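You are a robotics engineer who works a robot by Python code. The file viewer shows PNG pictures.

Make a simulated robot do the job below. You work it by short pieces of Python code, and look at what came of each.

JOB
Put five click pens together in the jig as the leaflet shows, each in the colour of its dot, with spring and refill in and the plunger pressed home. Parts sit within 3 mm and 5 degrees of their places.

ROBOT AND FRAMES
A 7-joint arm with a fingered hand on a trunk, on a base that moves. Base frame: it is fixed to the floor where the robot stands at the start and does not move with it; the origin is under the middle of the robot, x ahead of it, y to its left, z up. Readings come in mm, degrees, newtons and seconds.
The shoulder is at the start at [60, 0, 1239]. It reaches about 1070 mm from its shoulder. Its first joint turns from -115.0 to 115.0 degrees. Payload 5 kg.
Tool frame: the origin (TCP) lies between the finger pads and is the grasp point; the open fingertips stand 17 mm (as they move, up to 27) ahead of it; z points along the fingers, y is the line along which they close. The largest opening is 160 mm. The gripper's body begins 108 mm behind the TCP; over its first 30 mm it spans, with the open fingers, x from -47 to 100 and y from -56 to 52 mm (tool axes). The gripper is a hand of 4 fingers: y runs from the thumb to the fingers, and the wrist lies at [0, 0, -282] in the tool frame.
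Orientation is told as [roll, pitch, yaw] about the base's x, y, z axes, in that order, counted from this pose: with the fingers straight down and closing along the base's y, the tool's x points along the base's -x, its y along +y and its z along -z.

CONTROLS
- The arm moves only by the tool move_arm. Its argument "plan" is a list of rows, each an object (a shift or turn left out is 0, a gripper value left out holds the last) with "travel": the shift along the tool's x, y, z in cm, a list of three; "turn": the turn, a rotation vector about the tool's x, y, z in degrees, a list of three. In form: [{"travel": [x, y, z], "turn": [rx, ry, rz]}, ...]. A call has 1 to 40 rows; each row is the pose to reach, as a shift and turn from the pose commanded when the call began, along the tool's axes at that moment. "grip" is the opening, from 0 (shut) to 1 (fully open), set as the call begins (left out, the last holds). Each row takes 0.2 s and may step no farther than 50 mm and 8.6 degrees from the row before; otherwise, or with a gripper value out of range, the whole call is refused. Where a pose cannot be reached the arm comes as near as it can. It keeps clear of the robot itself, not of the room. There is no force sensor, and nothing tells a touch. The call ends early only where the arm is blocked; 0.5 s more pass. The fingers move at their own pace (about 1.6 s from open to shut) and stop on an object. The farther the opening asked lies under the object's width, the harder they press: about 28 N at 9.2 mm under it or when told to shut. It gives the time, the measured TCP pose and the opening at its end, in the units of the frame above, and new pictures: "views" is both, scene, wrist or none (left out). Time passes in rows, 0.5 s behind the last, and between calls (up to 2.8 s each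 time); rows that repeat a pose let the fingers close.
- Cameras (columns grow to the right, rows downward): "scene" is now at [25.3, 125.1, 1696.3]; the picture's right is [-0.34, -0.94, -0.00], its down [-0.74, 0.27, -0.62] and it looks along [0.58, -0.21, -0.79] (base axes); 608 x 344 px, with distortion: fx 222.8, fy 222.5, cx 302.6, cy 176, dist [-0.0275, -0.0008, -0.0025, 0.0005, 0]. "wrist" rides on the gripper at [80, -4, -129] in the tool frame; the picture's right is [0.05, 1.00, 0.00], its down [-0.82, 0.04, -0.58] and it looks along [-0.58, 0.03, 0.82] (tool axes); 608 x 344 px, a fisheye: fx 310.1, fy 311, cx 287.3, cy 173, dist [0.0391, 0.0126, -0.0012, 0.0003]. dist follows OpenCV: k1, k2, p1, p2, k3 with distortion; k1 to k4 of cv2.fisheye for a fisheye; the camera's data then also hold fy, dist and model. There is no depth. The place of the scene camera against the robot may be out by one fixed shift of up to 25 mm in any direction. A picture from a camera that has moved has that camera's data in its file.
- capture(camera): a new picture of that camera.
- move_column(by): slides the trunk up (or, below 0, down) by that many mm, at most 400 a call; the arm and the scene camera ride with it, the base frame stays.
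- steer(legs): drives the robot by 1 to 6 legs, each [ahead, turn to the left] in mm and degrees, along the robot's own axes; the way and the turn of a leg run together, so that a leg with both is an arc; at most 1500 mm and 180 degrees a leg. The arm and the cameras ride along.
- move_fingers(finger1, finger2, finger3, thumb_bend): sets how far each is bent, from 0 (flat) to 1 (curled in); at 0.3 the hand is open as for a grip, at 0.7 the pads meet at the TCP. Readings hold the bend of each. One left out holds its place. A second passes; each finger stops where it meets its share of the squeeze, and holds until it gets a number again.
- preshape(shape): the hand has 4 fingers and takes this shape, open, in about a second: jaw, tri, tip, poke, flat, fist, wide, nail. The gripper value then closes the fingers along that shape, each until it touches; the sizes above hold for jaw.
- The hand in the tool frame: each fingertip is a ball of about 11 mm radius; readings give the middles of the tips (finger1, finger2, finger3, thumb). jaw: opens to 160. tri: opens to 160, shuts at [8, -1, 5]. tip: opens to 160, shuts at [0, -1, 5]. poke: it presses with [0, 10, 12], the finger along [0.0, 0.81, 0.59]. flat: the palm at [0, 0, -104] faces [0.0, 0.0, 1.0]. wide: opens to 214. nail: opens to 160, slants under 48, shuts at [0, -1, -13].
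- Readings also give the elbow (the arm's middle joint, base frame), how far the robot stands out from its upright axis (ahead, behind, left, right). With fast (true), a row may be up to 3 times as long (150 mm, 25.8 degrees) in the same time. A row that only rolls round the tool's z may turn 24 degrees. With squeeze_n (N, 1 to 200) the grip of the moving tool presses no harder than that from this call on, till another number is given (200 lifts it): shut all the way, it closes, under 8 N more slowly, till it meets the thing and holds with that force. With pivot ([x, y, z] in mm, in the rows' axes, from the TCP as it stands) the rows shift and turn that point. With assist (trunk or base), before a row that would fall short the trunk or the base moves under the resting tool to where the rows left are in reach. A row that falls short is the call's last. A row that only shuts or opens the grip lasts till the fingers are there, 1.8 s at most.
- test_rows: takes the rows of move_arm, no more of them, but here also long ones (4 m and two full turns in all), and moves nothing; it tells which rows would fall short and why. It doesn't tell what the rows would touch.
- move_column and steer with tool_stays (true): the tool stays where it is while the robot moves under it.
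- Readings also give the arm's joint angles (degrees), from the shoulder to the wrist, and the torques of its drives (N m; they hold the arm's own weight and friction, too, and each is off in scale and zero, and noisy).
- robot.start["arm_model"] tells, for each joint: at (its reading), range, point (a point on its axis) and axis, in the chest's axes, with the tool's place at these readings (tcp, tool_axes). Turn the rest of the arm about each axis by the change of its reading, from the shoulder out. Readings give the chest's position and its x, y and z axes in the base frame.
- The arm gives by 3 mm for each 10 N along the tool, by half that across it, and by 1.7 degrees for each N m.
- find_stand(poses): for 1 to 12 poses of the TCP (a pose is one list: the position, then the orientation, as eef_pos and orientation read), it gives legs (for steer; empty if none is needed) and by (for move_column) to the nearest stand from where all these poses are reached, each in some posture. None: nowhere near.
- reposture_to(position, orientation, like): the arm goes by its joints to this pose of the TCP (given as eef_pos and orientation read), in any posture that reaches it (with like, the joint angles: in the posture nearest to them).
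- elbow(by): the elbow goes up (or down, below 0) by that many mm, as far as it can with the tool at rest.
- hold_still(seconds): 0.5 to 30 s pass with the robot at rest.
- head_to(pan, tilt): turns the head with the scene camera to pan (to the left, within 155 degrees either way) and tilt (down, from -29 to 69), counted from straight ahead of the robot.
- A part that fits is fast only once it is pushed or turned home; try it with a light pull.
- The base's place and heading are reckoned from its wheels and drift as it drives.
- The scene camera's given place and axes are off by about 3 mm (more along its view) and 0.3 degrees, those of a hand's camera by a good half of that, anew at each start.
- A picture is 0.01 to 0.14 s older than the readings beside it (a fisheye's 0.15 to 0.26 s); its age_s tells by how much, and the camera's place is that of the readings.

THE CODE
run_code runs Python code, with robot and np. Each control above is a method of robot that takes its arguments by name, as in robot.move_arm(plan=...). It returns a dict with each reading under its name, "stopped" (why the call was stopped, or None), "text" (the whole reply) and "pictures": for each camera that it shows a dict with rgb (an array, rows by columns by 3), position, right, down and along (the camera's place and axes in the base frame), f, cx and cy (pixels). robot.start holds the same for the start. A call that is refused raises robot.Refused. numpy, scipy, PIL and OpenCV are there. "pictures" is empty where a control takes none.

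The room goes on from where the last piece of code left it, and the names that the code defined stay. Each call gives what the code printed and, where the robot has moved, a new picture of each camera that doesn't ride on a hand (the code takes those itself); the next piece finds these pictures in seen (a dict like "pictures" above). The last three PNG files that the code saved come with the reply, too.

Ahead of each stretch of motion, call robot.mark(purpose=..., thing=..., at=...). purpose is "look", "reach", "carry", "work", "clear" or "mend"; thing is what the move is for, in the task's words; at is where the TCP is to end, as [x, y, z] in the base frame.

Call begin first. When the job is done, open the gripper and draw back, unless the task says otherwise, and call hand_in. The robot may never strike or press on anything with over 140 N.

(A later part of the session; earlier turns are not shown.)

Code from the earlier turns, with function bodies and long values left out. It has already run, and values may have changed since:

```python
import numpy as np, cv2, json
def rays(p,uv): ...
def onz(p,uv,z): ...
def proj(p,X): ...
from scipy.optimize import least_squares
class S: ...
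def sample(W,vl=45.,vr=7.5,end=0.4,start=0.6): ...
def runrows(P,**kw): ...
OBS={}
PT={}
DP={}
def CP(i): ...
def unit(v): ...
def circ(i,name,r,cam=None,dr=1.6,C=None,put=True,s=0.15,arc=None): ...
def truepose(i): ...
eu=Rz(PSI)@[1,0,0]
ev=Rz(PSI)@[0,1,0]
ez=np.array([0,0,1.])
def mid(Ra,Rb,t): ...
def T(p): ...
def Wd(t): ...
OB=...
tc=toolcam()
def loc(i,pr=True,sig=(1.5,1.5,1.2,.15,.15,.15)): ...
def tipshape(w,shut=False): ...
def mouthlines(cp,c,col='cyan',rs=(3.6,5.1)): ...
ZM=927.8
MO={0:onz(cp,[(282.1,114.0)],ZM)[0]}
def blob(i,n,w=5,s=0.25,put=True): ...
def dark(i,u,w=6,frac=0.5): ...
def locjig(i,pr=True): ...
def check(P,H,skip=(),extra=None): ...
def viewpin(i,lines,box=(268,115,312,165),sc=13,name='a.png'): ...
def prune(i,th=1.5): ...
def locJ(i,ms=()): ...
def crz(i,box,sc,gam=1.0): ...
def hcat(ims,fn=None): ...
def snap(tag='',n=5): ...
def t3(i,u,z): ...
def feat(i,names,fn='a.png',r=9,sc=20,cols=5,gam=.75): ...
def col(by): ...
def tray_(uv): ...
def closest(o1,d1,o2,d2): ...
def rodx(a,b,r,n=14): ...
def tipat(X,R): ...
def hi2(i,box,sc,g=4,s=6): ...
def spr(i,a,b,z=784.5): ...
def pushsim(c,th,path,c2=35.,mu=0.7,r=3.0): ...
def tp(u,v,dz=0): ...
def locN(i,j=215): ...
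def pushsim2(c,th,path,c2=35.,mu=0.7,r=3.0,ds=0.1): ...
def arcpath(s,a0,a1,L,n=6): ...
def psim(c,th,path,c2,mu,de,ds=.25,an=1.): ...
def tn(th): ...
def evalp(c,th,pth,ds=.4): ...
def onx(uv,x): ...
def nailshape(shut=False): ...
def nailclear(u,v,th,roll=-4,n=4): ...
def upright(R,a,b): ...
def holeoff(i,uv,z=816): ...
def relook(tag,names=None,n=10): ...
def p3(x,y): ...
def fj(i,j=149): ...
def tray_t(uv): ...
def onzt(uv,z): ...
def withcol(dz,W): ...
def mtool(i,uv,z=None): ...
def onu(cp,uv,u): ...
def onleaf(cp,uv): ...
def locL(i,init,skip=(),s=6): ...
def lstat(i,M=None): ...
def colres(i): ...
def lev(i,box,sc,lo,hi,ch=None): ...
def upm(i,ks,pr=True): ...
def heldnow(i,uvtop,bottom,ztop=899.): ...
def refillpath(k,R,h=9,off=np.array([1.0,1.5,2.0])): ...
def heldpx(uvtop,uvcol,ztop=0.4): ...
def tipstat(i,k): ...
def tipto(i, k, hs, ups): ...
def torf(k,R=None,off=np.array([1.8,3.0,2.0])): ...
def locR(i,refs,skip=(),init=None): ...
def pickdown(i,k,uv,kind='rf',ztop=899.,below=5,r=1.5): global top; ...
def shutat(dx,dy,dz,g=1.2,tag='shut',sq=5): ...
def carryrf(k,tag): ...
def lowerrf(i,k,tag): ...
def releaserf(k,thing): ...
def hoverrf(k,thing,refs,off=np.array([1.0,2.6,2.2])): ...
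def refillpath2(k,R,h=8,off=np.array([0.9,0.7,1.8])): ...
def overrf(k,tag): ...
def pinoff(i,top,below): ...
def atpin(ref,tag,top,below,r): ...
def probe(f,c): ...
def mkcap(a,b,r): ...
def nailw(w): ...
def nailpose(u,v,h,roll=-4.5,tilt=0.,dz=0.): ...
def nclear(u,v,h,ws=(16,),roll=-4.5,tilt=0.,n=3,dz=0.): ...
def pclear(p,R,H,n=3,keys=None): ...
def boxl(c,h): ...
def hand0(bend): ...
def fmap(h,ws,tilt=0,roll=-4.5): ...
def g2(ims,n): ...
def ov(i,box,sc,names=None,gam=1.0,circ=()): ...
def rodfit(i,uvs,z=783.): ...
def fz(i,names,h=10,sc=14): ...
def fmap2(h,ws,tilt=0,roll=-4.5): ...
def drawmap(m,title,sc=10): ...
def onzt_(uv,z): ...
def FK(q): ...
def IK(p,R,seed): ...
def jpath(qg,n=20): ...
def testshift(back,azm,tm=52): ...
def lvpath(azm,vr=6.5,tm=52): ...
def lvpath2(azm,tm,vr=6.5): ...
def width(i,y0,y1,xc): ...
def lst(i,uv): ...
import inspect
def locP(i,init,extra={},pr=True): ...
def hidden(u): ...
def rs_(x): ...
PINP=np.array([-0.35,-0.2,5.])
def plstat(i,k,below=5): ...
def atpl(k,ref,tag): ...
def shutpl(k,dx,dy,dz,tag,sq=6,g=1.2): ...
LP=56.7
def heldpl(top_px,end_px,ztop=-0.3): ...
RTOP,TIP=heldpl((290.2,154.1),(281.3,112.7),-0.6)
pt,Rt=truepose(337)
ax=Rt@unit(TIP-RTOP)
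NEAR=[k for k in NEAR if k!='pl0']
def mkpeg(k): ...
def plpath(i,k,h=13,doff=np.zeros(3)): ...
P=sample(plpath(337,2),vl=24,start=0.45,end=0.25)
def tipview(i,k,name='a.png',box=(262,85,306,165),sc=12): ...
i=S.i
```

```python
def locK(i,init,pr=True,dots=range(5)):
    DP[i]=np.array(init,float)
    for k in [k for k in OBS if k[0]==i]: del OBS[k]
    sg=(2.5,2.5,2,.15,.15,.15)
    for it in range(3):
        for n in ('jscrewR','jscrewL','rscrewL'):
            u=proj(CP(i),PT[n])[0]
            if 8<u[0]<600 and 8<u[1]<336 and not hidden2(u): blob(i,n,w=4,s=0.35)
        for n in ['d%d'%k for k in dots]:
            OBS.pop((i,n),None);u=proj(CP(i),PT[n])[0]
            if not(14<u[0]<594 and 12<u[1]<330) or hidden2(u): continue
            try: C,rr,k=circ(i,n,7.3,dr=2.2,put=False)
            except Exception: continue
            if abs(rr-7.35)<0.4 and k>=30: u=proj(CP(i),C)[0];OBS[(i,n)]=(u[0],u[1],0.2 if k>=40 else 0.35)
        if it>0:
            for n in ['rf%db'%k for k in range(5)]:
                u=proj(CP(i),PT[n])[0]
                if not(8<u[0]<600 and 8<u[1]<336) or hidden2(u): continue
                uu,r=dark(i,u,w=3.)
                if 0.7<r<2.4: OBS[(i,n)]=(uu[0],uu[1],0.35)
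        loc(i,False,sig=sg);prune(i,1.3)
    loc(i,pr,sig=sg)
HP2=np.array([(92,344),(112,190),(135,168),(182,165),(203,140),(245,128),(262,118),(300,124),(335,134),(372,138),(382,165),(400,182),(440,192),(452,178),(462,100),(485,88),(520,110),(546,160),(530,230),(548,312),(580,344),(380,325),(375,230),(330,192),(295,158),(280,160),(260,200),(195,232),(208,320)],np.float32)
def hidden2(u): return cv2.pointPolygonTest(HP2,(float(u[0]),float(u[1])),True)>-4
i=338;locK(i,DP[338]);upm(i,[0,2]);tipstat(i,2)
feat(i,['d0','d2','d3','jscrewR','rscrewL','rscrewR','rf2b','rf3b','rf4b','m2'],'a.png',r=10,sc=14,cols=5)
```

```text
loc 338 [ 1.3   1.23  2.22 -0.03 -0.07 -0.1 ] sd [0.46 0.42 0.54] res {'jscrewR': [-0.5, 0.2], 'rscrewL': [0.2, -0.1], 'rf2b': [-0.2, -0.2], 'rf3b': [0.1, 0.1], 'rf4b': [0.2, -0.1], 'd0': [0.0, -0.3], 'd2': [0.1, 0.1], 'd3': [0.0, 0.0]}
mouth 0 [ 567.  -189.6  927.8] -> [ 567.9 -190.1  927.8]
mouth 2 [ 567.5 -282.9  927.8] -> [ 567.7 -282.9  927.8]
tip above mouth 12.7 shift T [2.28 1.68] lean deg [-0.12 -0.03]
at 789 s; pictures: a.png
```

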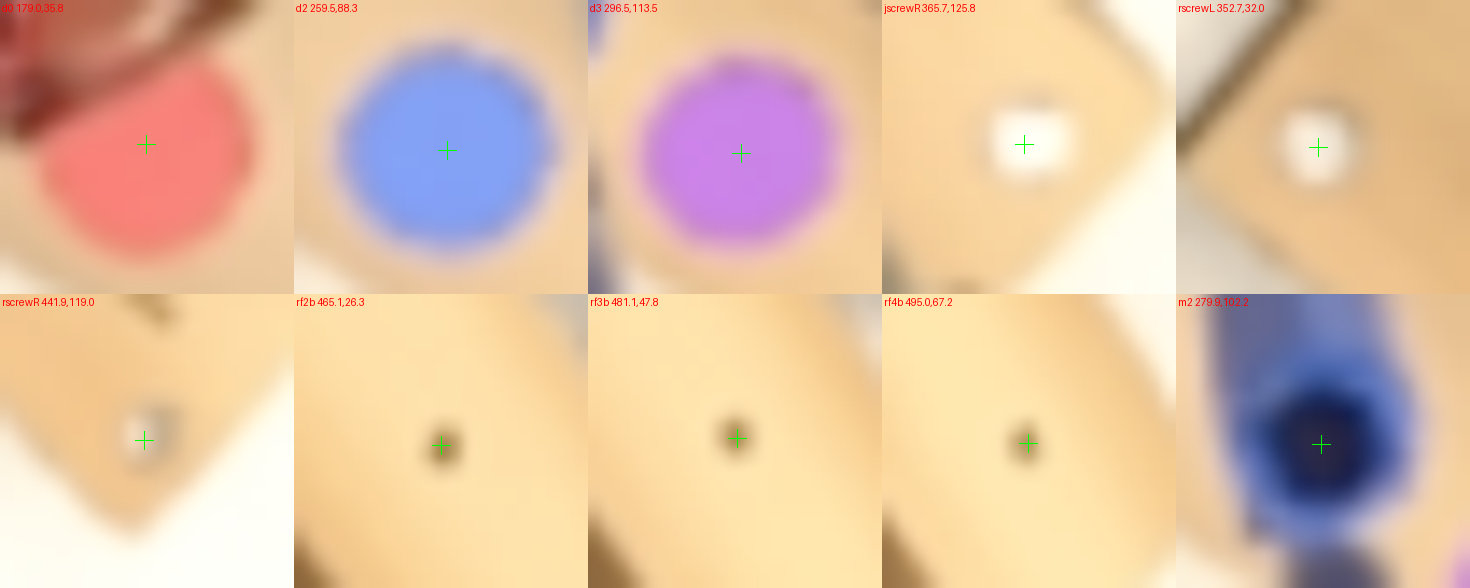

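```python
def plover(k,tag,name='a.png'):
    snap(tag,25);i=S.i
    locK(i,DP[i-1]);tipstat(i,k);print('mouth px',proj(CP(i),MO[k])[0].round(2),'tip px',proj(tc,TIP)[0].round(2),S.last['gripper_width']);tipview(i,k,name,box=(264,92,304,162),sc=14);return i
def tipdelta(i,k,h):
    pt,Rt=truepose(i);return MO[k]+ez*h-(pt+Rt@TIP)
d=tipdelta(338,2,4.2)
runrows([(S.p+d*[.8,.8,.4],S.R),(S.p+d*[1,1,.85],S.R),(S.p+d,S.R)]);S.last=robot.hold_still(seconds=0.5)
i=plover(2,'pl over blue b')
```

```text
t 790.1 stop None T [ 566.7 -283.6  987.1] w 2.8 q [0.4, 44.5, 10.1, 119.2, -45.4, 16.9, 90.1] chest 1380.3
   err [-7.1  1.  -6.6] [0.06 0.12 0.46]
pic 339 pl over blue b
loc 339 [ 1.6   0.64  2.49 -0.   -0.07 -0.02] sd [0.49 0.42 0.67] res {'jscrewR': [-0.2, 0.3], 'rscrewL': [0.1, -0.4], 'rf2b': [-0.1, -0.1], 'rf3b': [0.0, 0.2], 'rf4b': [0.1, -0.1], 'd2': [-0.0, 0.0], 'd3': [0.1, -0.1]}
tip above mouth 4.4 shift T [0.04 0.8 ] lean deg [-0.1  -0.05]
mouth px [279.87 109.63] tip px [281.3 112.7] 2.8
at 791 s; pictures: scene, a.png
```

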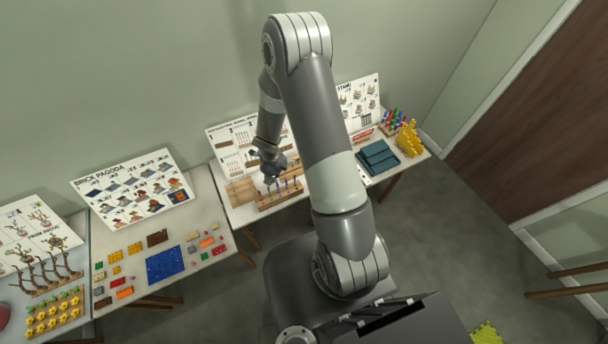

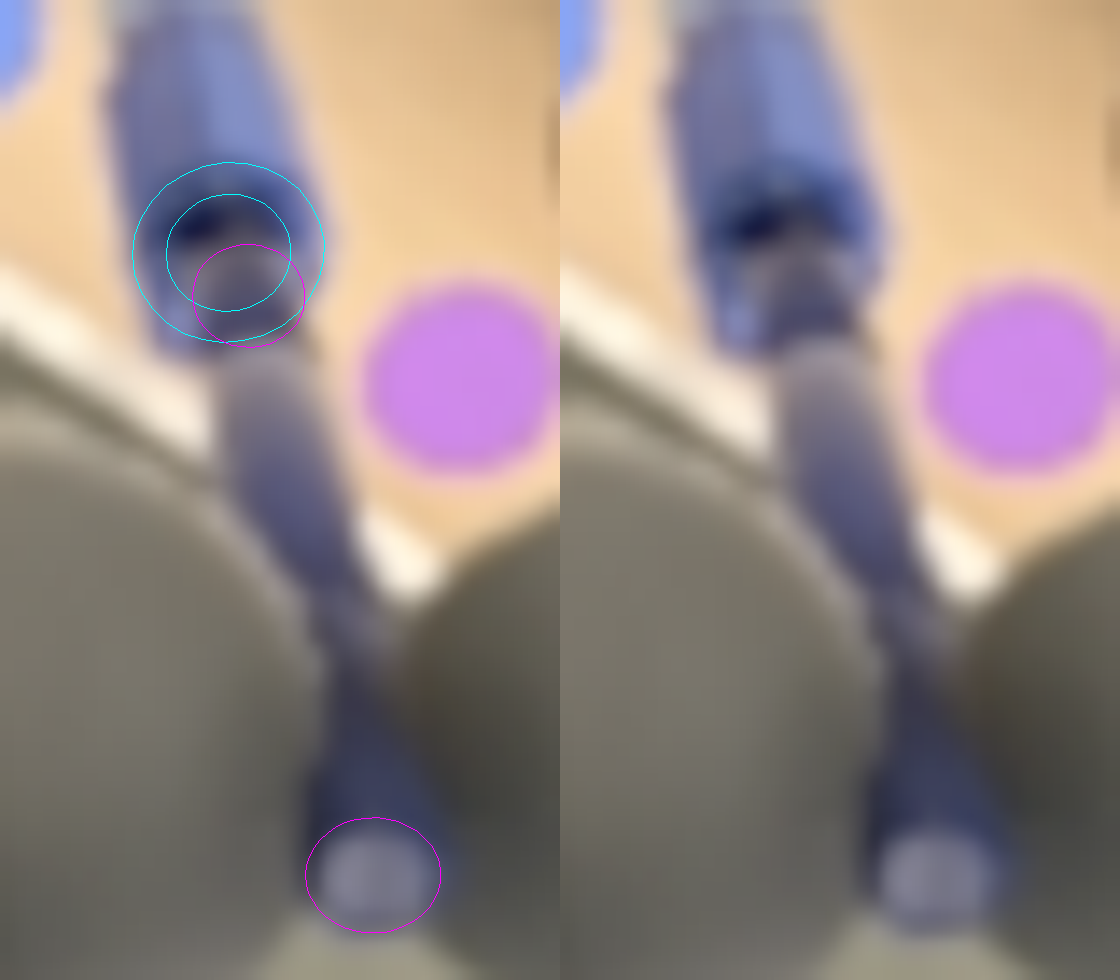

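```python
d=tipdelta(339,2,2.2)*[.9,.9,1]
runrows([(S.p+d*[1,1,.6],S.R),(S.p+d,S.R)]);S.last=robot.hold_still(seconds=0.5)
i=plover(2,'pl over blue c')
```

```text
t 791.3 stop None T [ 567.1 -283.3  983.1] w 2.8 q [0.1, 44.9, 9.8, 119.0, -45.4, 16.5, 90.3] chest 1380.3
   err [-6.6  0.6 -8.4] [0.06 0.12 0.56]
pic 340 pl over blue c
loc 340 [ 1.55  0.05  1.88 -0.04 -0.08  0.01] sd [0.45 0.4  0.53] res {'jscrewR': [-0.3, 0.2], 'rscrewL': [0.2, 0.0], 'rf2b': [-0.1, -0.1], 'rf3b': [0.1, 0.1], 'rf4b': [0.1, -0.2], 'd0': [0.1, -0.1], 'd2': [-0.0, 0.0]}
tip above mouth 1.7 shift T [-0.11  0.71] lean deg [-0.02  0.  ]
mouth px [280.15 111.35] tip px [281.3 112.7] 2.8
at 792 s; pictures: scene, a.png
```

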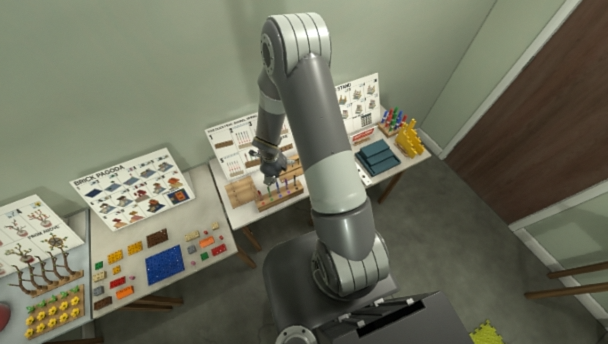

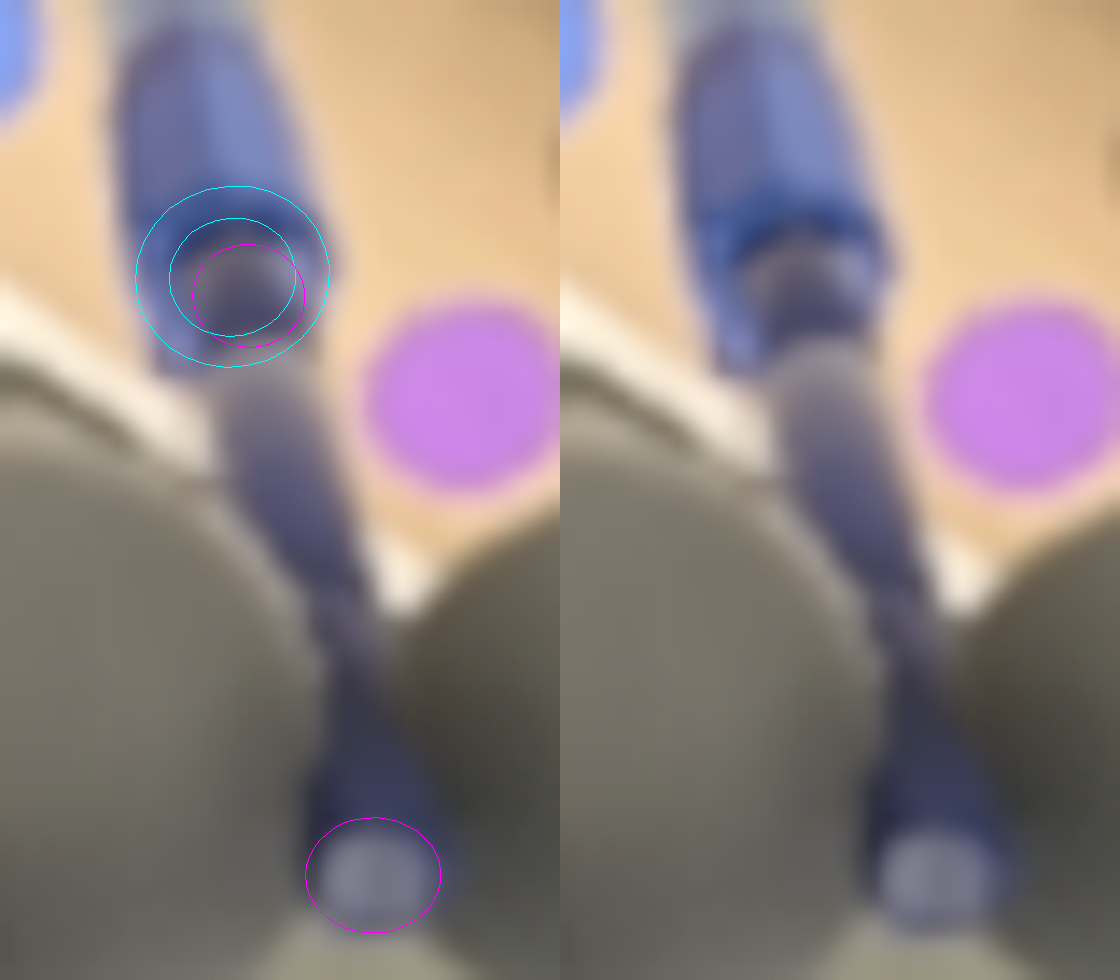

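```python
col(-6);S.last=robot.hold_still(seconds=0.5)
i=plover(2,'pl in blue a');print(S.last['fingertips'],S.last['joint torques'],S.pics[i-1]['q'])
```

```text
t 792.6 stop None T [ 567.1 -284.2  978.3] w 2.8 q [0.2, 44.7, 10.0, 119.1, -45.4, 16.7, 90.3] chest 1372.6
   err [-6.5 -0.3 -7.2] [ 0.2  -0.02  0.56]
pic 341 pl in blue a
loc 341 [ 2.27  0.05  2.25 -0.06 -0.09  0.  ] sd [0.47 0.4  0.56] res {'rscrewL': [-0.1, 0.0], 'rf2b': [-0.1, -0.0], 'rf3b': [0.1, 0.2], 'rf4b': [0.2, -0.1], 'd0': [0.1, -0.1], 'd2': [-0.1, 0.0]}
tip above mouth -4.1 shift T [-0.71  0.67] lean deg [-0.15  0.02]
mouth px [280.3  115.28] tip px [281.3 112.7] 2.8
[[30.9, 99.3, 2.8], [0.4, 10.3, 6.1], [-30.3, 105.7, 0.3], [0.0, -13.3, 3.9]] [0.91, -22.63, 1.73, -6.47, -0.14, -0.15, 0.11] [0.1, 44.9, 9.8, 119.0, -45.4, 16.5, 90.4]
at 793 s; pictures: scene, a.png
```

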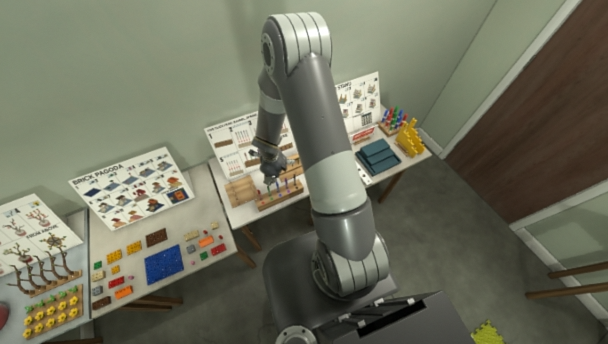

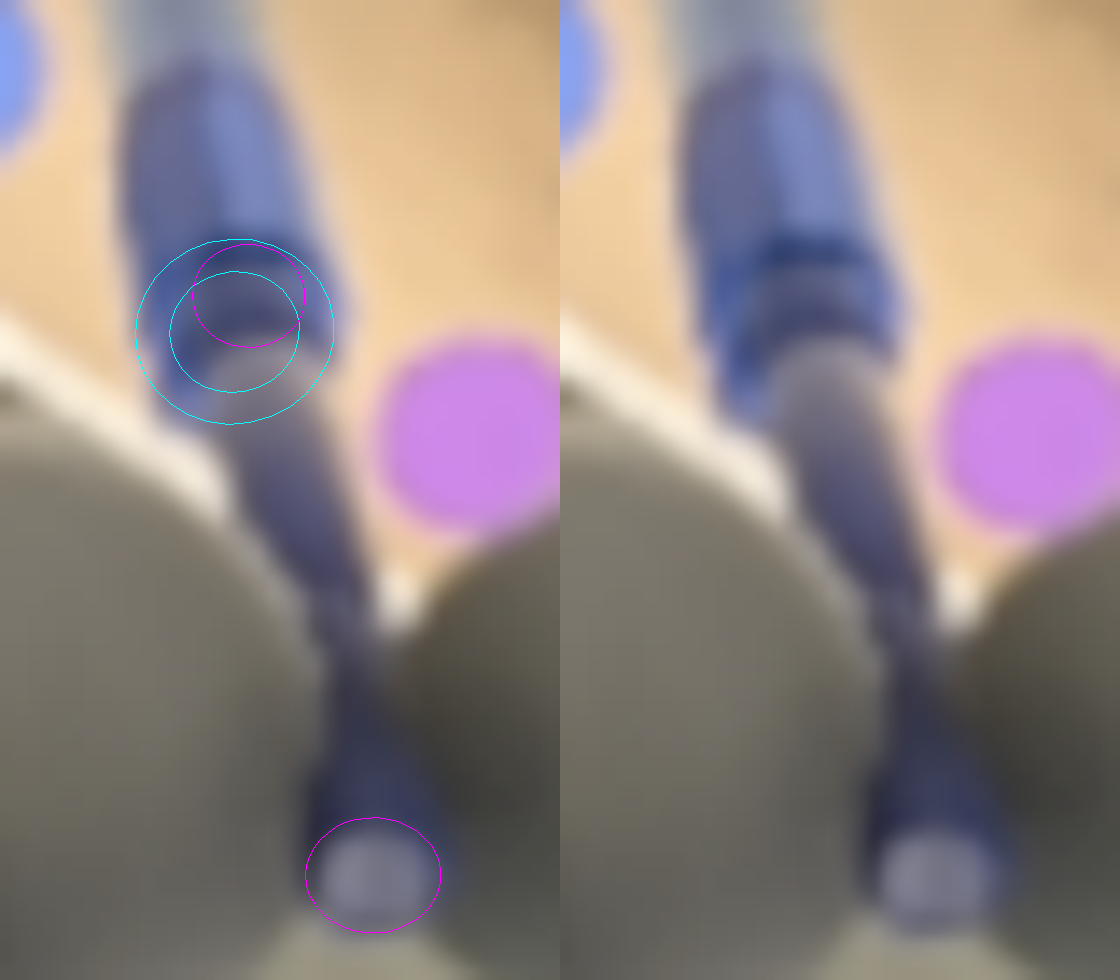

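```python
def plin(k,tag,name='a.png',box=(260,92,308,172)):
    snap(tag,25);i=S.i
    locK(i,DP[i-1],pr=False);pt,Rt=truepose(i);print('top above mouth %.1f'%((pt+Rt@RTOP)[2]-ZM),'n',len([1 for q in OBS if q[0]==i]),DP[i].round(2));tipstat(i,k)
    print(S.last['gripper_width'],S.last['fingertips'][1],S.last['fingertips'][3],S.last['joint torques']);tipview(i,k,name,box=box,sc=12);return i
col(-14);S.last=robot.hold_still(seconds=0.5)
i=plin(2,'pl in blue b')
```

```text
t 794.3 stop None T [ 567.2 -284.4  963.4] w 2.8 q [0.1, 44.9, 9.9, 119.0, -45.5, 16.6, 90.4] chest 1360.5
   err [-6.3 -0.4 -8.1] [ 0.2  -0.02  0.66]
pic 342 pl in blue b
top above mouth 38.2 n 7 [ 1.72  0.9   1.83 -0.04 -0.05  0.14]
tip above mouth -18.5 shift T [-0.74  0.55] lean deg [-0.13 -0.06]
2.8 [0.4, 10.3, 6.1] [0.0, -13.3, 3.9] [0.28, -22.6, 1.97, -6.02, -0.07, -0.22, 0.18]
at 795 s; pictures: scene, a.png
```

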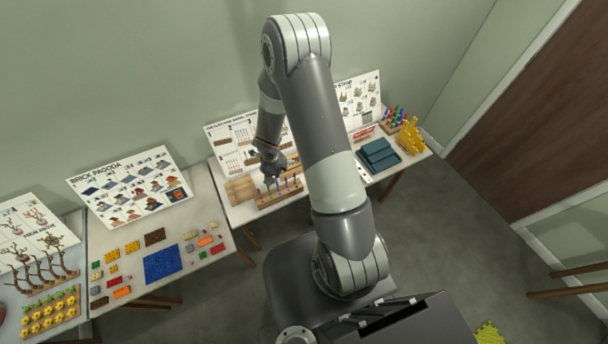

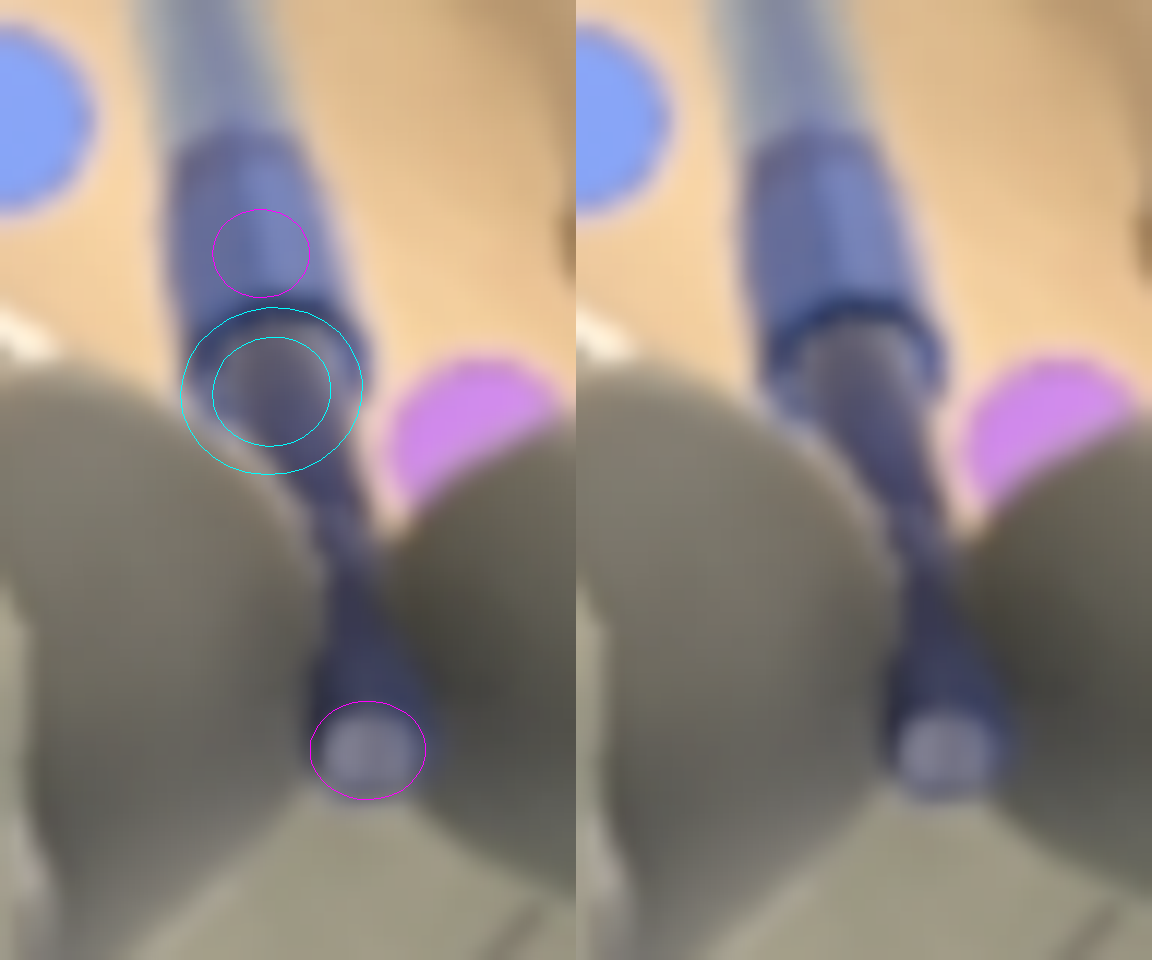

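```python
col(-14);S.last=robot.hold_still(seconds=0.5)
i=plin(2,'pl in blue c')
```

```text
t 796.3 stop None T [ 567.6 -283.7  948.9] w 2.8 q [0.4, 44.9, 10.2, 119.0, -46.1, 16.7, 90.8] chest 1344.4
   err [-6.1  0.3 -8.6] [0.06 0.12 0.76]
pic 343 pl in blue c
top above mouth 23.4 n 8 [ 1.63  1.3   1.41 -0.05 -0.02  0.06]
tip above mouth -33.3 shift T [-0.7   0.37] lean deg [-0.09 -0.09]
2.8 [0.4, 10.3, 6.1] [0.0, -13.3, 3.9] [-0.28, -23.35, 1.71, -5.42, 0.0, -0.14, 0.15]
at 797 s; pictures: scene, a.png
```

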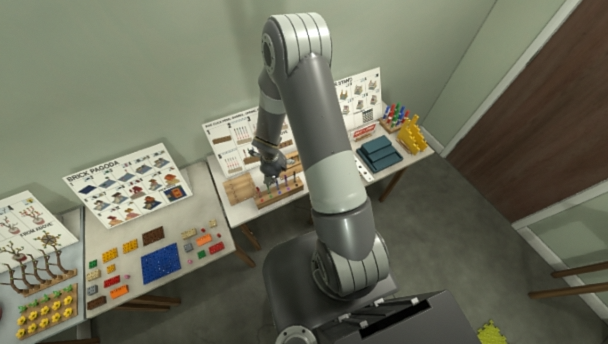

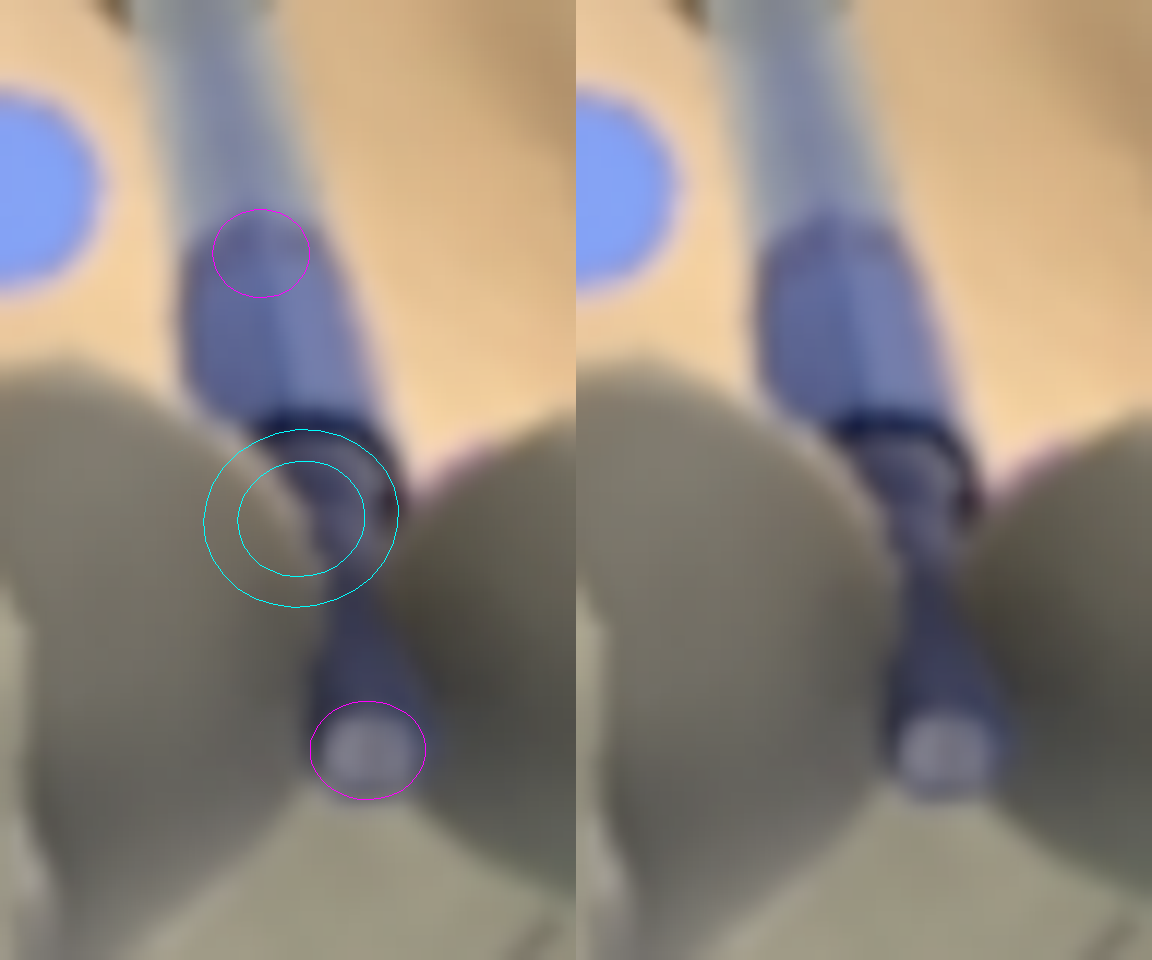

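```python
robot.mark(purpose='work',thing='blue plunger',at=[float(x) for x in MO[2]+ez*10])
col(-8);S.last=robot.hold_still(seconds=0.5)
i=plin(2,'pl in blue d')
```

```text
t 797.7 stop None T [ 567.7 -282.7  941.9] w 2.8 q [0.2, 44.7, 9.9, 119.0, -45.4, 16.7, 90.3] chest 1337.2
   err [-6.1  1.3 -7.6] [0.13 0.05 0.56]
pic 344 pl in blue d
top above mouth 16.3 n 8 [ 0.82  0.56  2.18 -0.05 -0.05  0.04]
tip above mouth -40.4 shift T [-0.79  0.46] lean deg [-0.07  0.01]
2.8 [0.4, 10.3, 6.1] [0.0, -13.3, 3.9] [0.79, -22.34, 2.28, -6.11, -0.09, -0.22, 0.11]
at 798 s; pictures: scene, a.png
```

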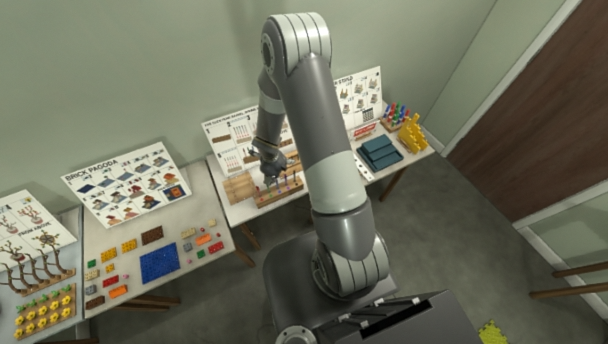

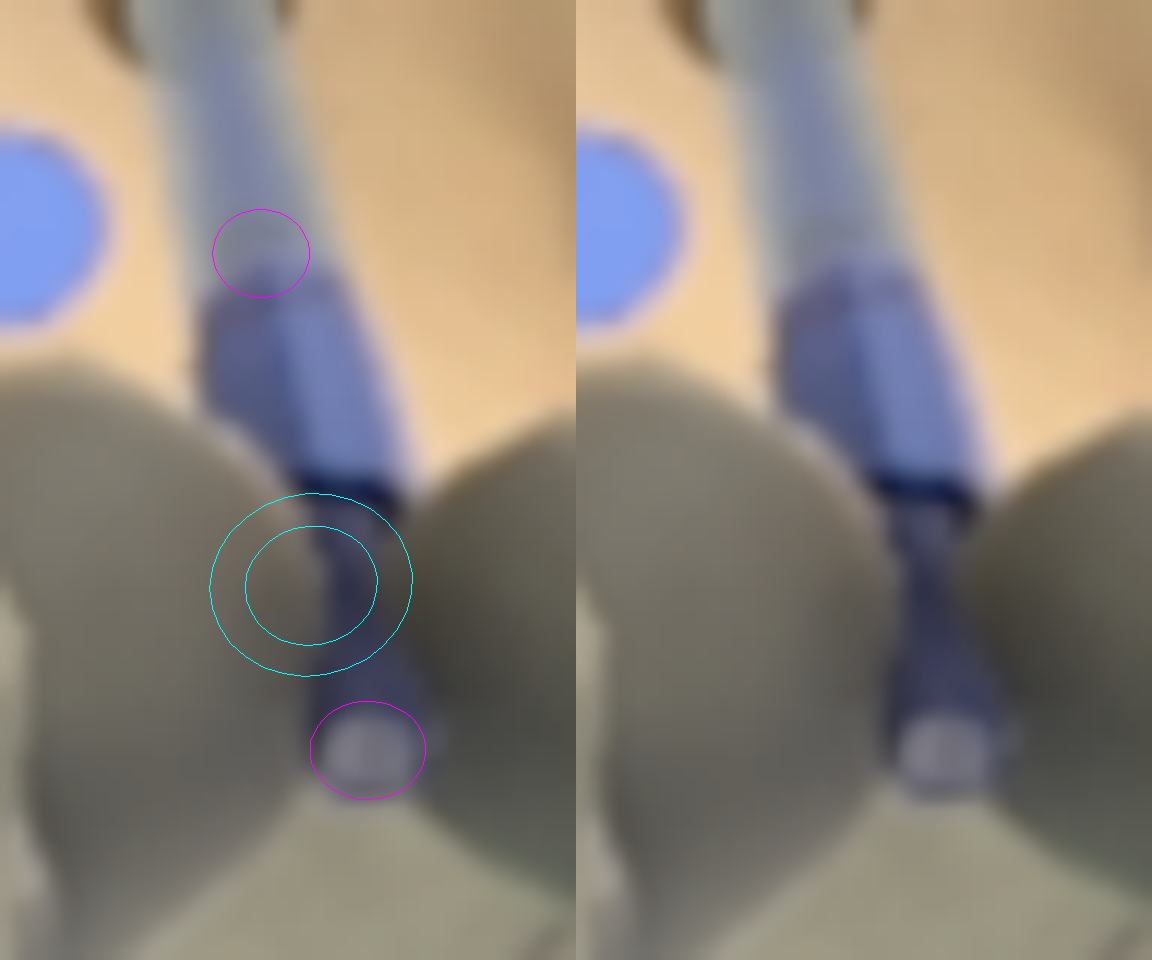

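```python
col(-4);S.last=robot.hold_still(seconds=0.5)
i=plin(2,'pl in blue e')
```

```text
t 799.0 stop None T [ 567.2 -283.   938.3] w 3.3 q [0.2, 44.6, 10.0, 119.1, -45.3, 16.8, 90.0] chest 1331.9
   err [-6.6  0.9 -7.2] [ 0.2  -0.02  0.66]
pic 345 pl in blue e
top above mouth 13.3 n 8 [ 1.47  0.17  1.25 -0.07 -0.04  0.08]
tip above mouth -43.4 shift T [-0.91  0.46] lean deg [-0.05  0.03]
3.3 [0.4, 10.3, 6.1] [1.0, -12.4, 3.5] [0.25, -20.68, 1.79, -5.63, -0.15, -0.12, 0.16]
at 799 s; pictures: scene, a.png
```

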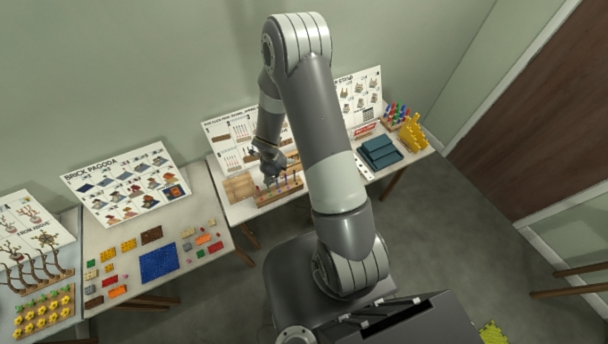

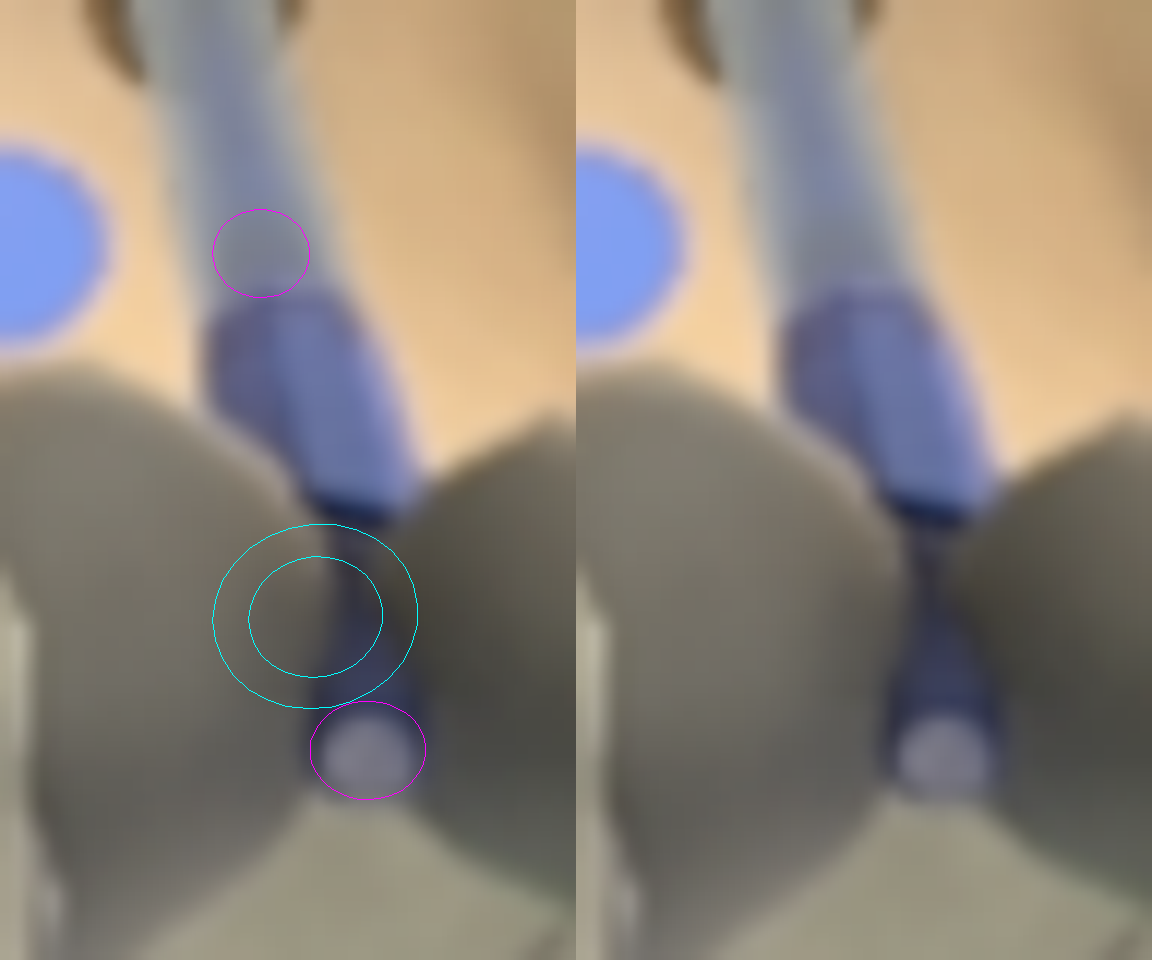

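```python
col(8);S.last=robot.hold_still(seconds=0.5)
i=plin(2,'pl blue pull a')
```

```text
t 800.3 stop None T [ 567.6 -281.9  944.2] w 2.1 q [0.2, 44.9, 10.0, 119.1, -46.1, 16.6, 91.0] chest 1341.5
   err [-6.4  2.1 -9.3] [0.13 0.19 0.66]
pic 346 pl blue pull a
top above mouth 19.9 n 8 [ 1.85  0.66  3.01 -0.06 -0.05 -0.03]
tip above mouth -36.8 shift T [0.15 0.33] lean deg [-0.06  0.01]
2.1 [0.4, 10.3, 6.1] [1.0, -12.4, 3.5] [0.82, -22.48, 0.63, -5.02, -0.1, -0.26, 0.16]
at 801 s; pictures: scene, a.png
```

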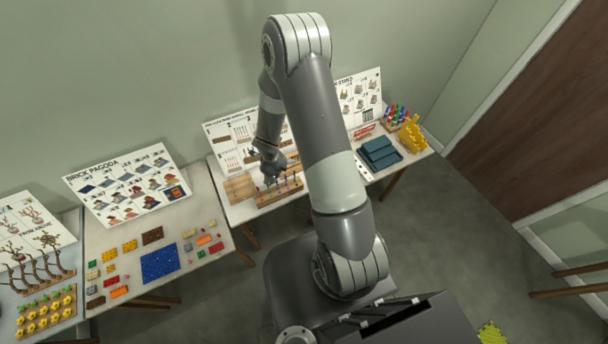

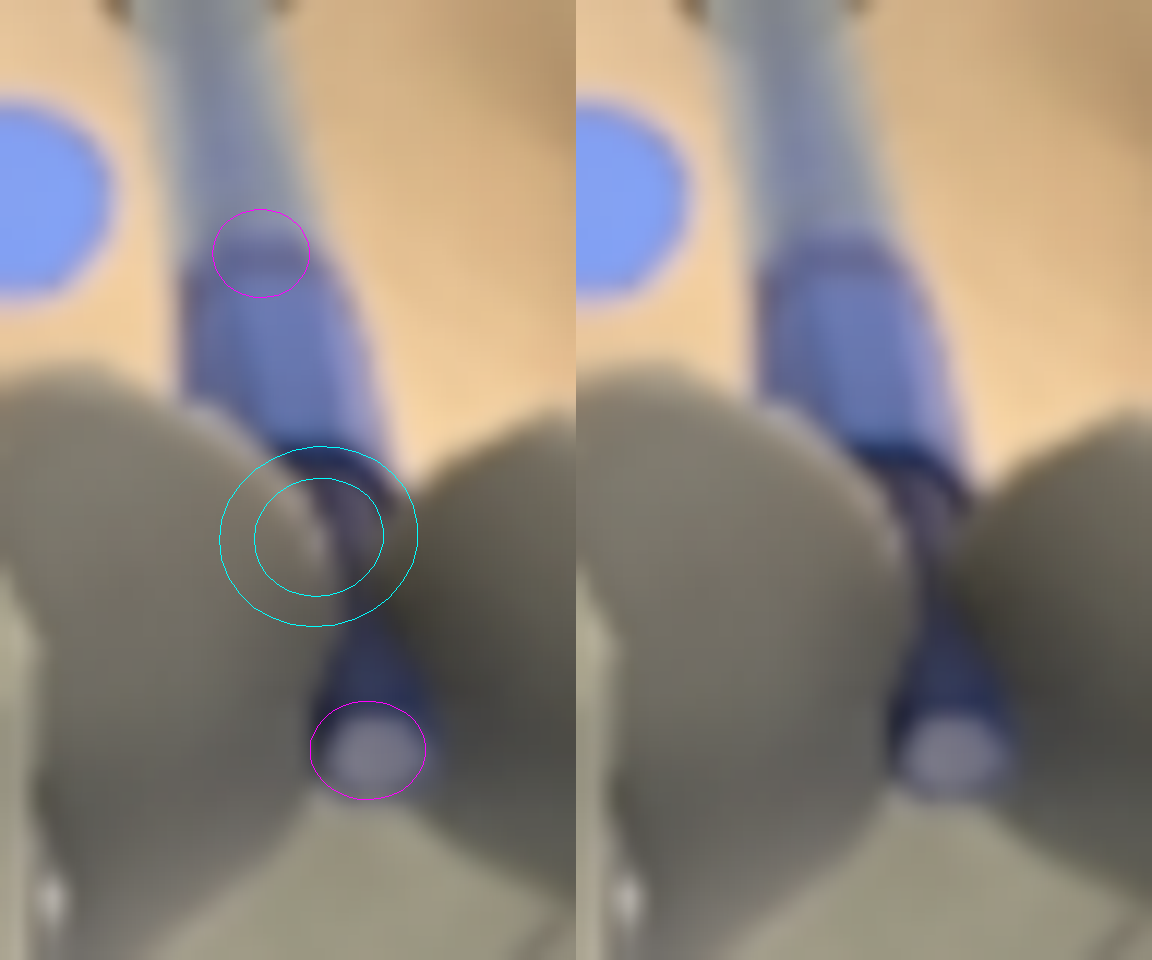

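```python
runrows([(S.p,S.R)],grip=12/160,squeeze_n=30);S.last=robot.hold_still(seconds=0.5)
snap('pl blue released',25);i=S.i;locK(i,DP[i-1]);print(S.last['gripper_width'],S.last['fingertips'])
def axl(i,k,hs=(0,10,12,14,16),c=None):
    cp=CP(i);c=MO[k] if c is None else c
    return mouthlines(cp,c,rs=(4.6,))+sum([mouthlines(cp,c+ez*h,col='magenta',rs=(2.4,)) for h in hs[1:]],[])
viewpin(i,axl(i,2,(0,12,16)),box=(264,100,312,165),sc=14)
print([proj(CP(i),MO[2]+ez*h)[0].round(1) for h in (0,8,10,12,14,16)])
```

```text
t 802.1 stop None T [ 567.7 -282.   944.7] w 10.7 q [0.3, 44.8, 10.1, 119.1, -46.1, 16.6, 91.0] chest 1341.4
   err [-6.3  2.  -8.8] [0.13 0.19 0.66]
pic 347 pl blue released
loc 347 [ 1.9   0.6   2.99 -0.04 -0.08 -0.03] sd [0.39 0.31 0.48] res {'rscrewL': [0.2, -0.5], 'rf1b': [-0.2, 0.1], 'rf2b': [-0.2, -0.1], 'rf3b': [0.2, 0.3], 'rf4b': [0.2, -0.0], 'd0': [0.0, -0.1], 'd2': [-0.1, 0.1]}
10.7 [[30.3, 122.1, -11.8], [-0.2, 17.9, 7.4], [-29.1, 122.3, -12.5], [-0.5, -18.0, 4.0]]
[array([286. , 136.4]), array([287.4, 142.9]), array([287.7, 144.6]), array([288.1, 146.4]), array([288.5, 148.2]), array([288.9, 150. ])]
at 803 s; pictures: scene, a.png
```

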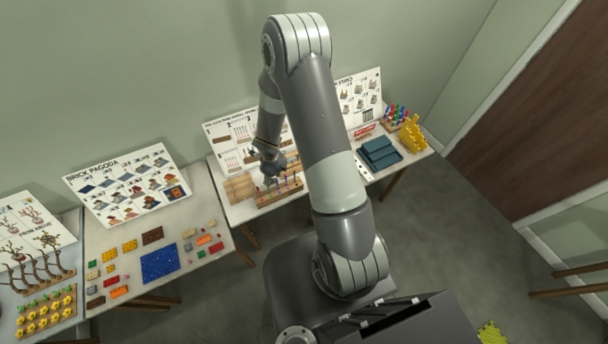

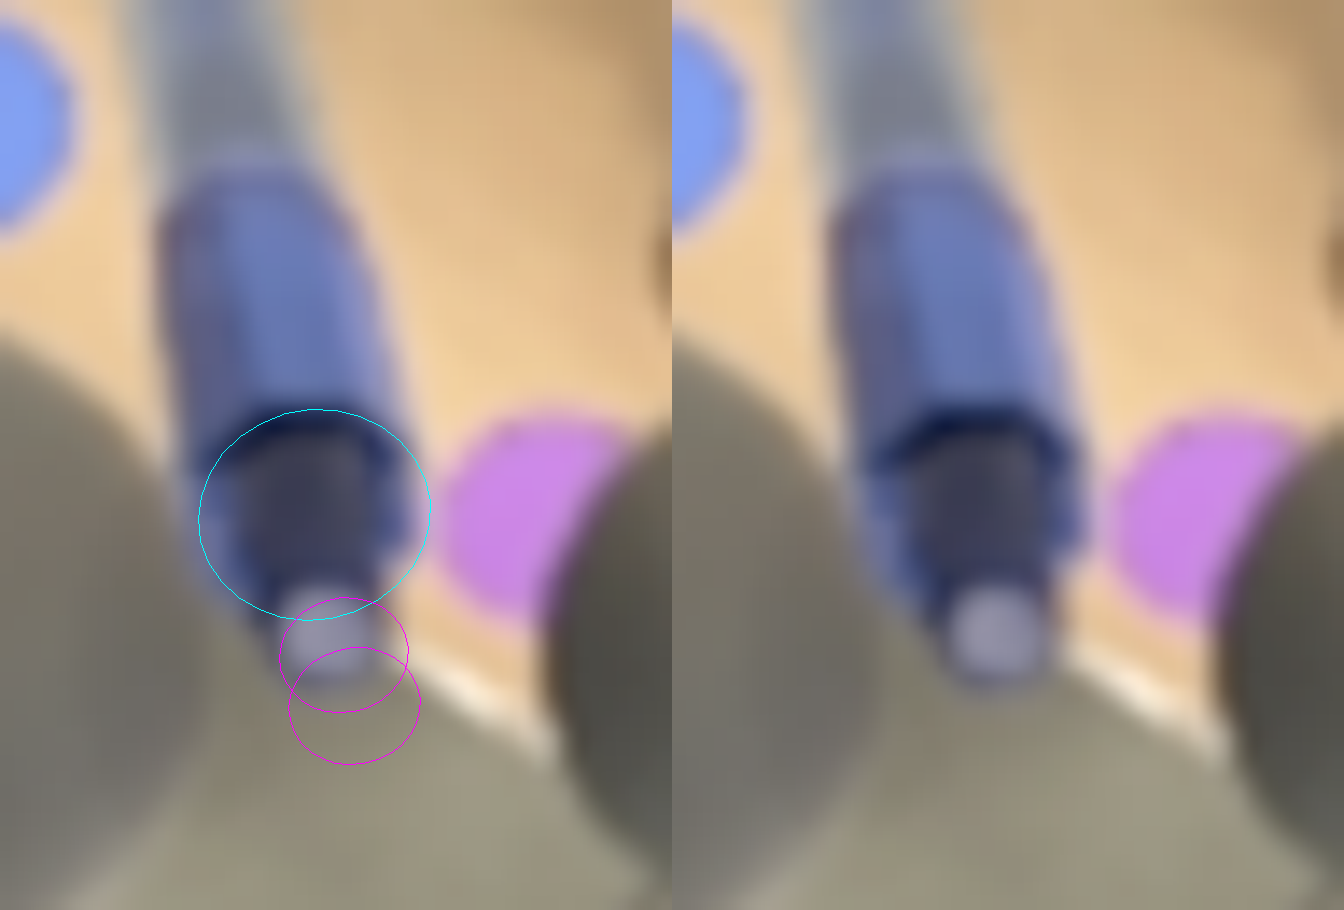

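```python
def pentop(i,k,mpx,tpx,pr=True):
    cp=CP(i);M=onz(cp,[mpx],ZM)[0];ax=unit(M-Wd([568.3,-190.2-46*k,790.]))
    so=least_squares(lambda h:proj(cp,M+ax*h[0])[0]-np.array(tpx),[10.]);h=so.x[0];X=M+ax*h
    pt,Rt=truepose(i);d=X-(pt+Rt@PINP)
    if pr: print('mouth',T(M).round(1),'top over mouth %.1f'%h,'res',so.fun.round(2),'pinch over top %.1f'%-d[2],'shift tool',(Rt.T@(d*[1,1,0])).round(2))
    return M,X,h
M,X,h=pentop(347,2,(285.2,136.3),(286.9,144.9))
viewpin(347,mouthlines(CP(347),M,rs=(4.6,))+mouthlines(CP(347),X,col='magenta',rs=(2.4,)),box=(268,110,304,156),sc=18)
```

```text
mouth [ 567.5 -282.5  927.8] top over mouth 10.3 res [ 0.01 -0.  ] pinch over top 4.0 shift tool [-0.47 -1.17 -0.14]
at 803 s; pictures: a.png
```

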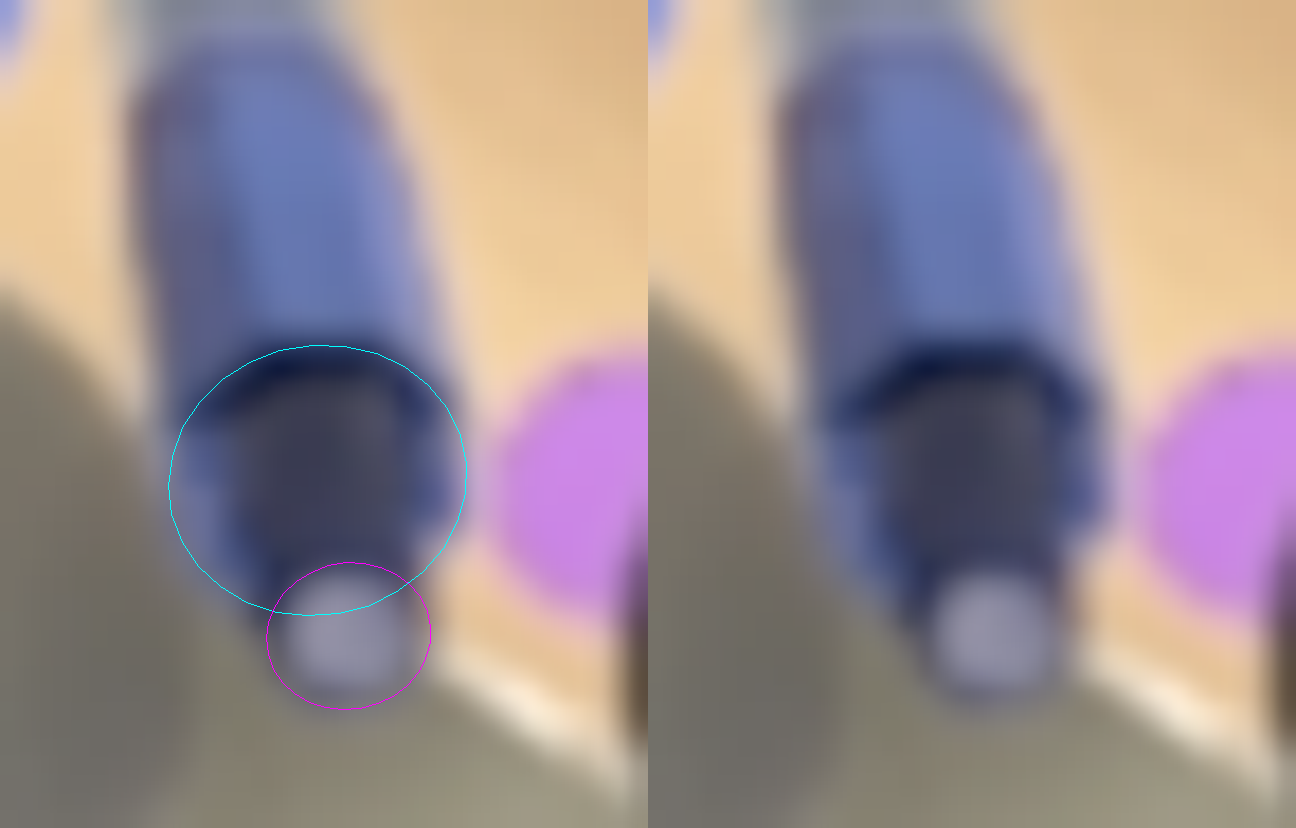

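```python
robot.mark(purpose='work',thing='blue plunger',at=[float(x) for x in MO[2]+ez*14])
runrows([(S.p,S.R)],grip=0.0,squeeze_n=15);S.last=robot.hold_still(seconds=0.5)
def penv(k,tag,name='a.png',box=(264,100,312,165),cmp=None):
    snap(tag,25);i=S.i;locK(i,DP[i-1],pr=False);pt,Rt=truepose(i)
    print('pinch over mouth %.1f'%((pt+Rt@PINP)[2]-ZM),'n',len([1 for q in OBS if q[0]==i]),'w',S.last['gripper_width'],S.last['fingertips'][1],S.last['fingertips'][3],S.last['joint torques'],'mouth px',proj(CP(i),MO[k])[0].round(1))
    hcat([crz(m,box,12,0.7) for m in ((cmp or [i-1])+[i])],name);return i
i=penv(2,'pl blue wedge')
```

```text
t 803.5 stop None T [ 567.7 -282.   944.7] w 1.0 q [0.3, 44.8, 10.1, 119.1, -46.1, 16.6, 91.0] chest 1341.4
   err [-6.3  2.  -8.8] [0.13 0.19 0.66]
pic 348 pl blue wedge
pinch over mouth 14.3 n 8 w 1.5 [-0.5, 10.3, 6.0] [-0.1, -13.3, 2.3] [0.83, -22.94, 1.89, -5.74, -0.01, -0.21, 0.09] mouth px [286.1 136.4]
at 804 s; pictures: scene, a.png
```

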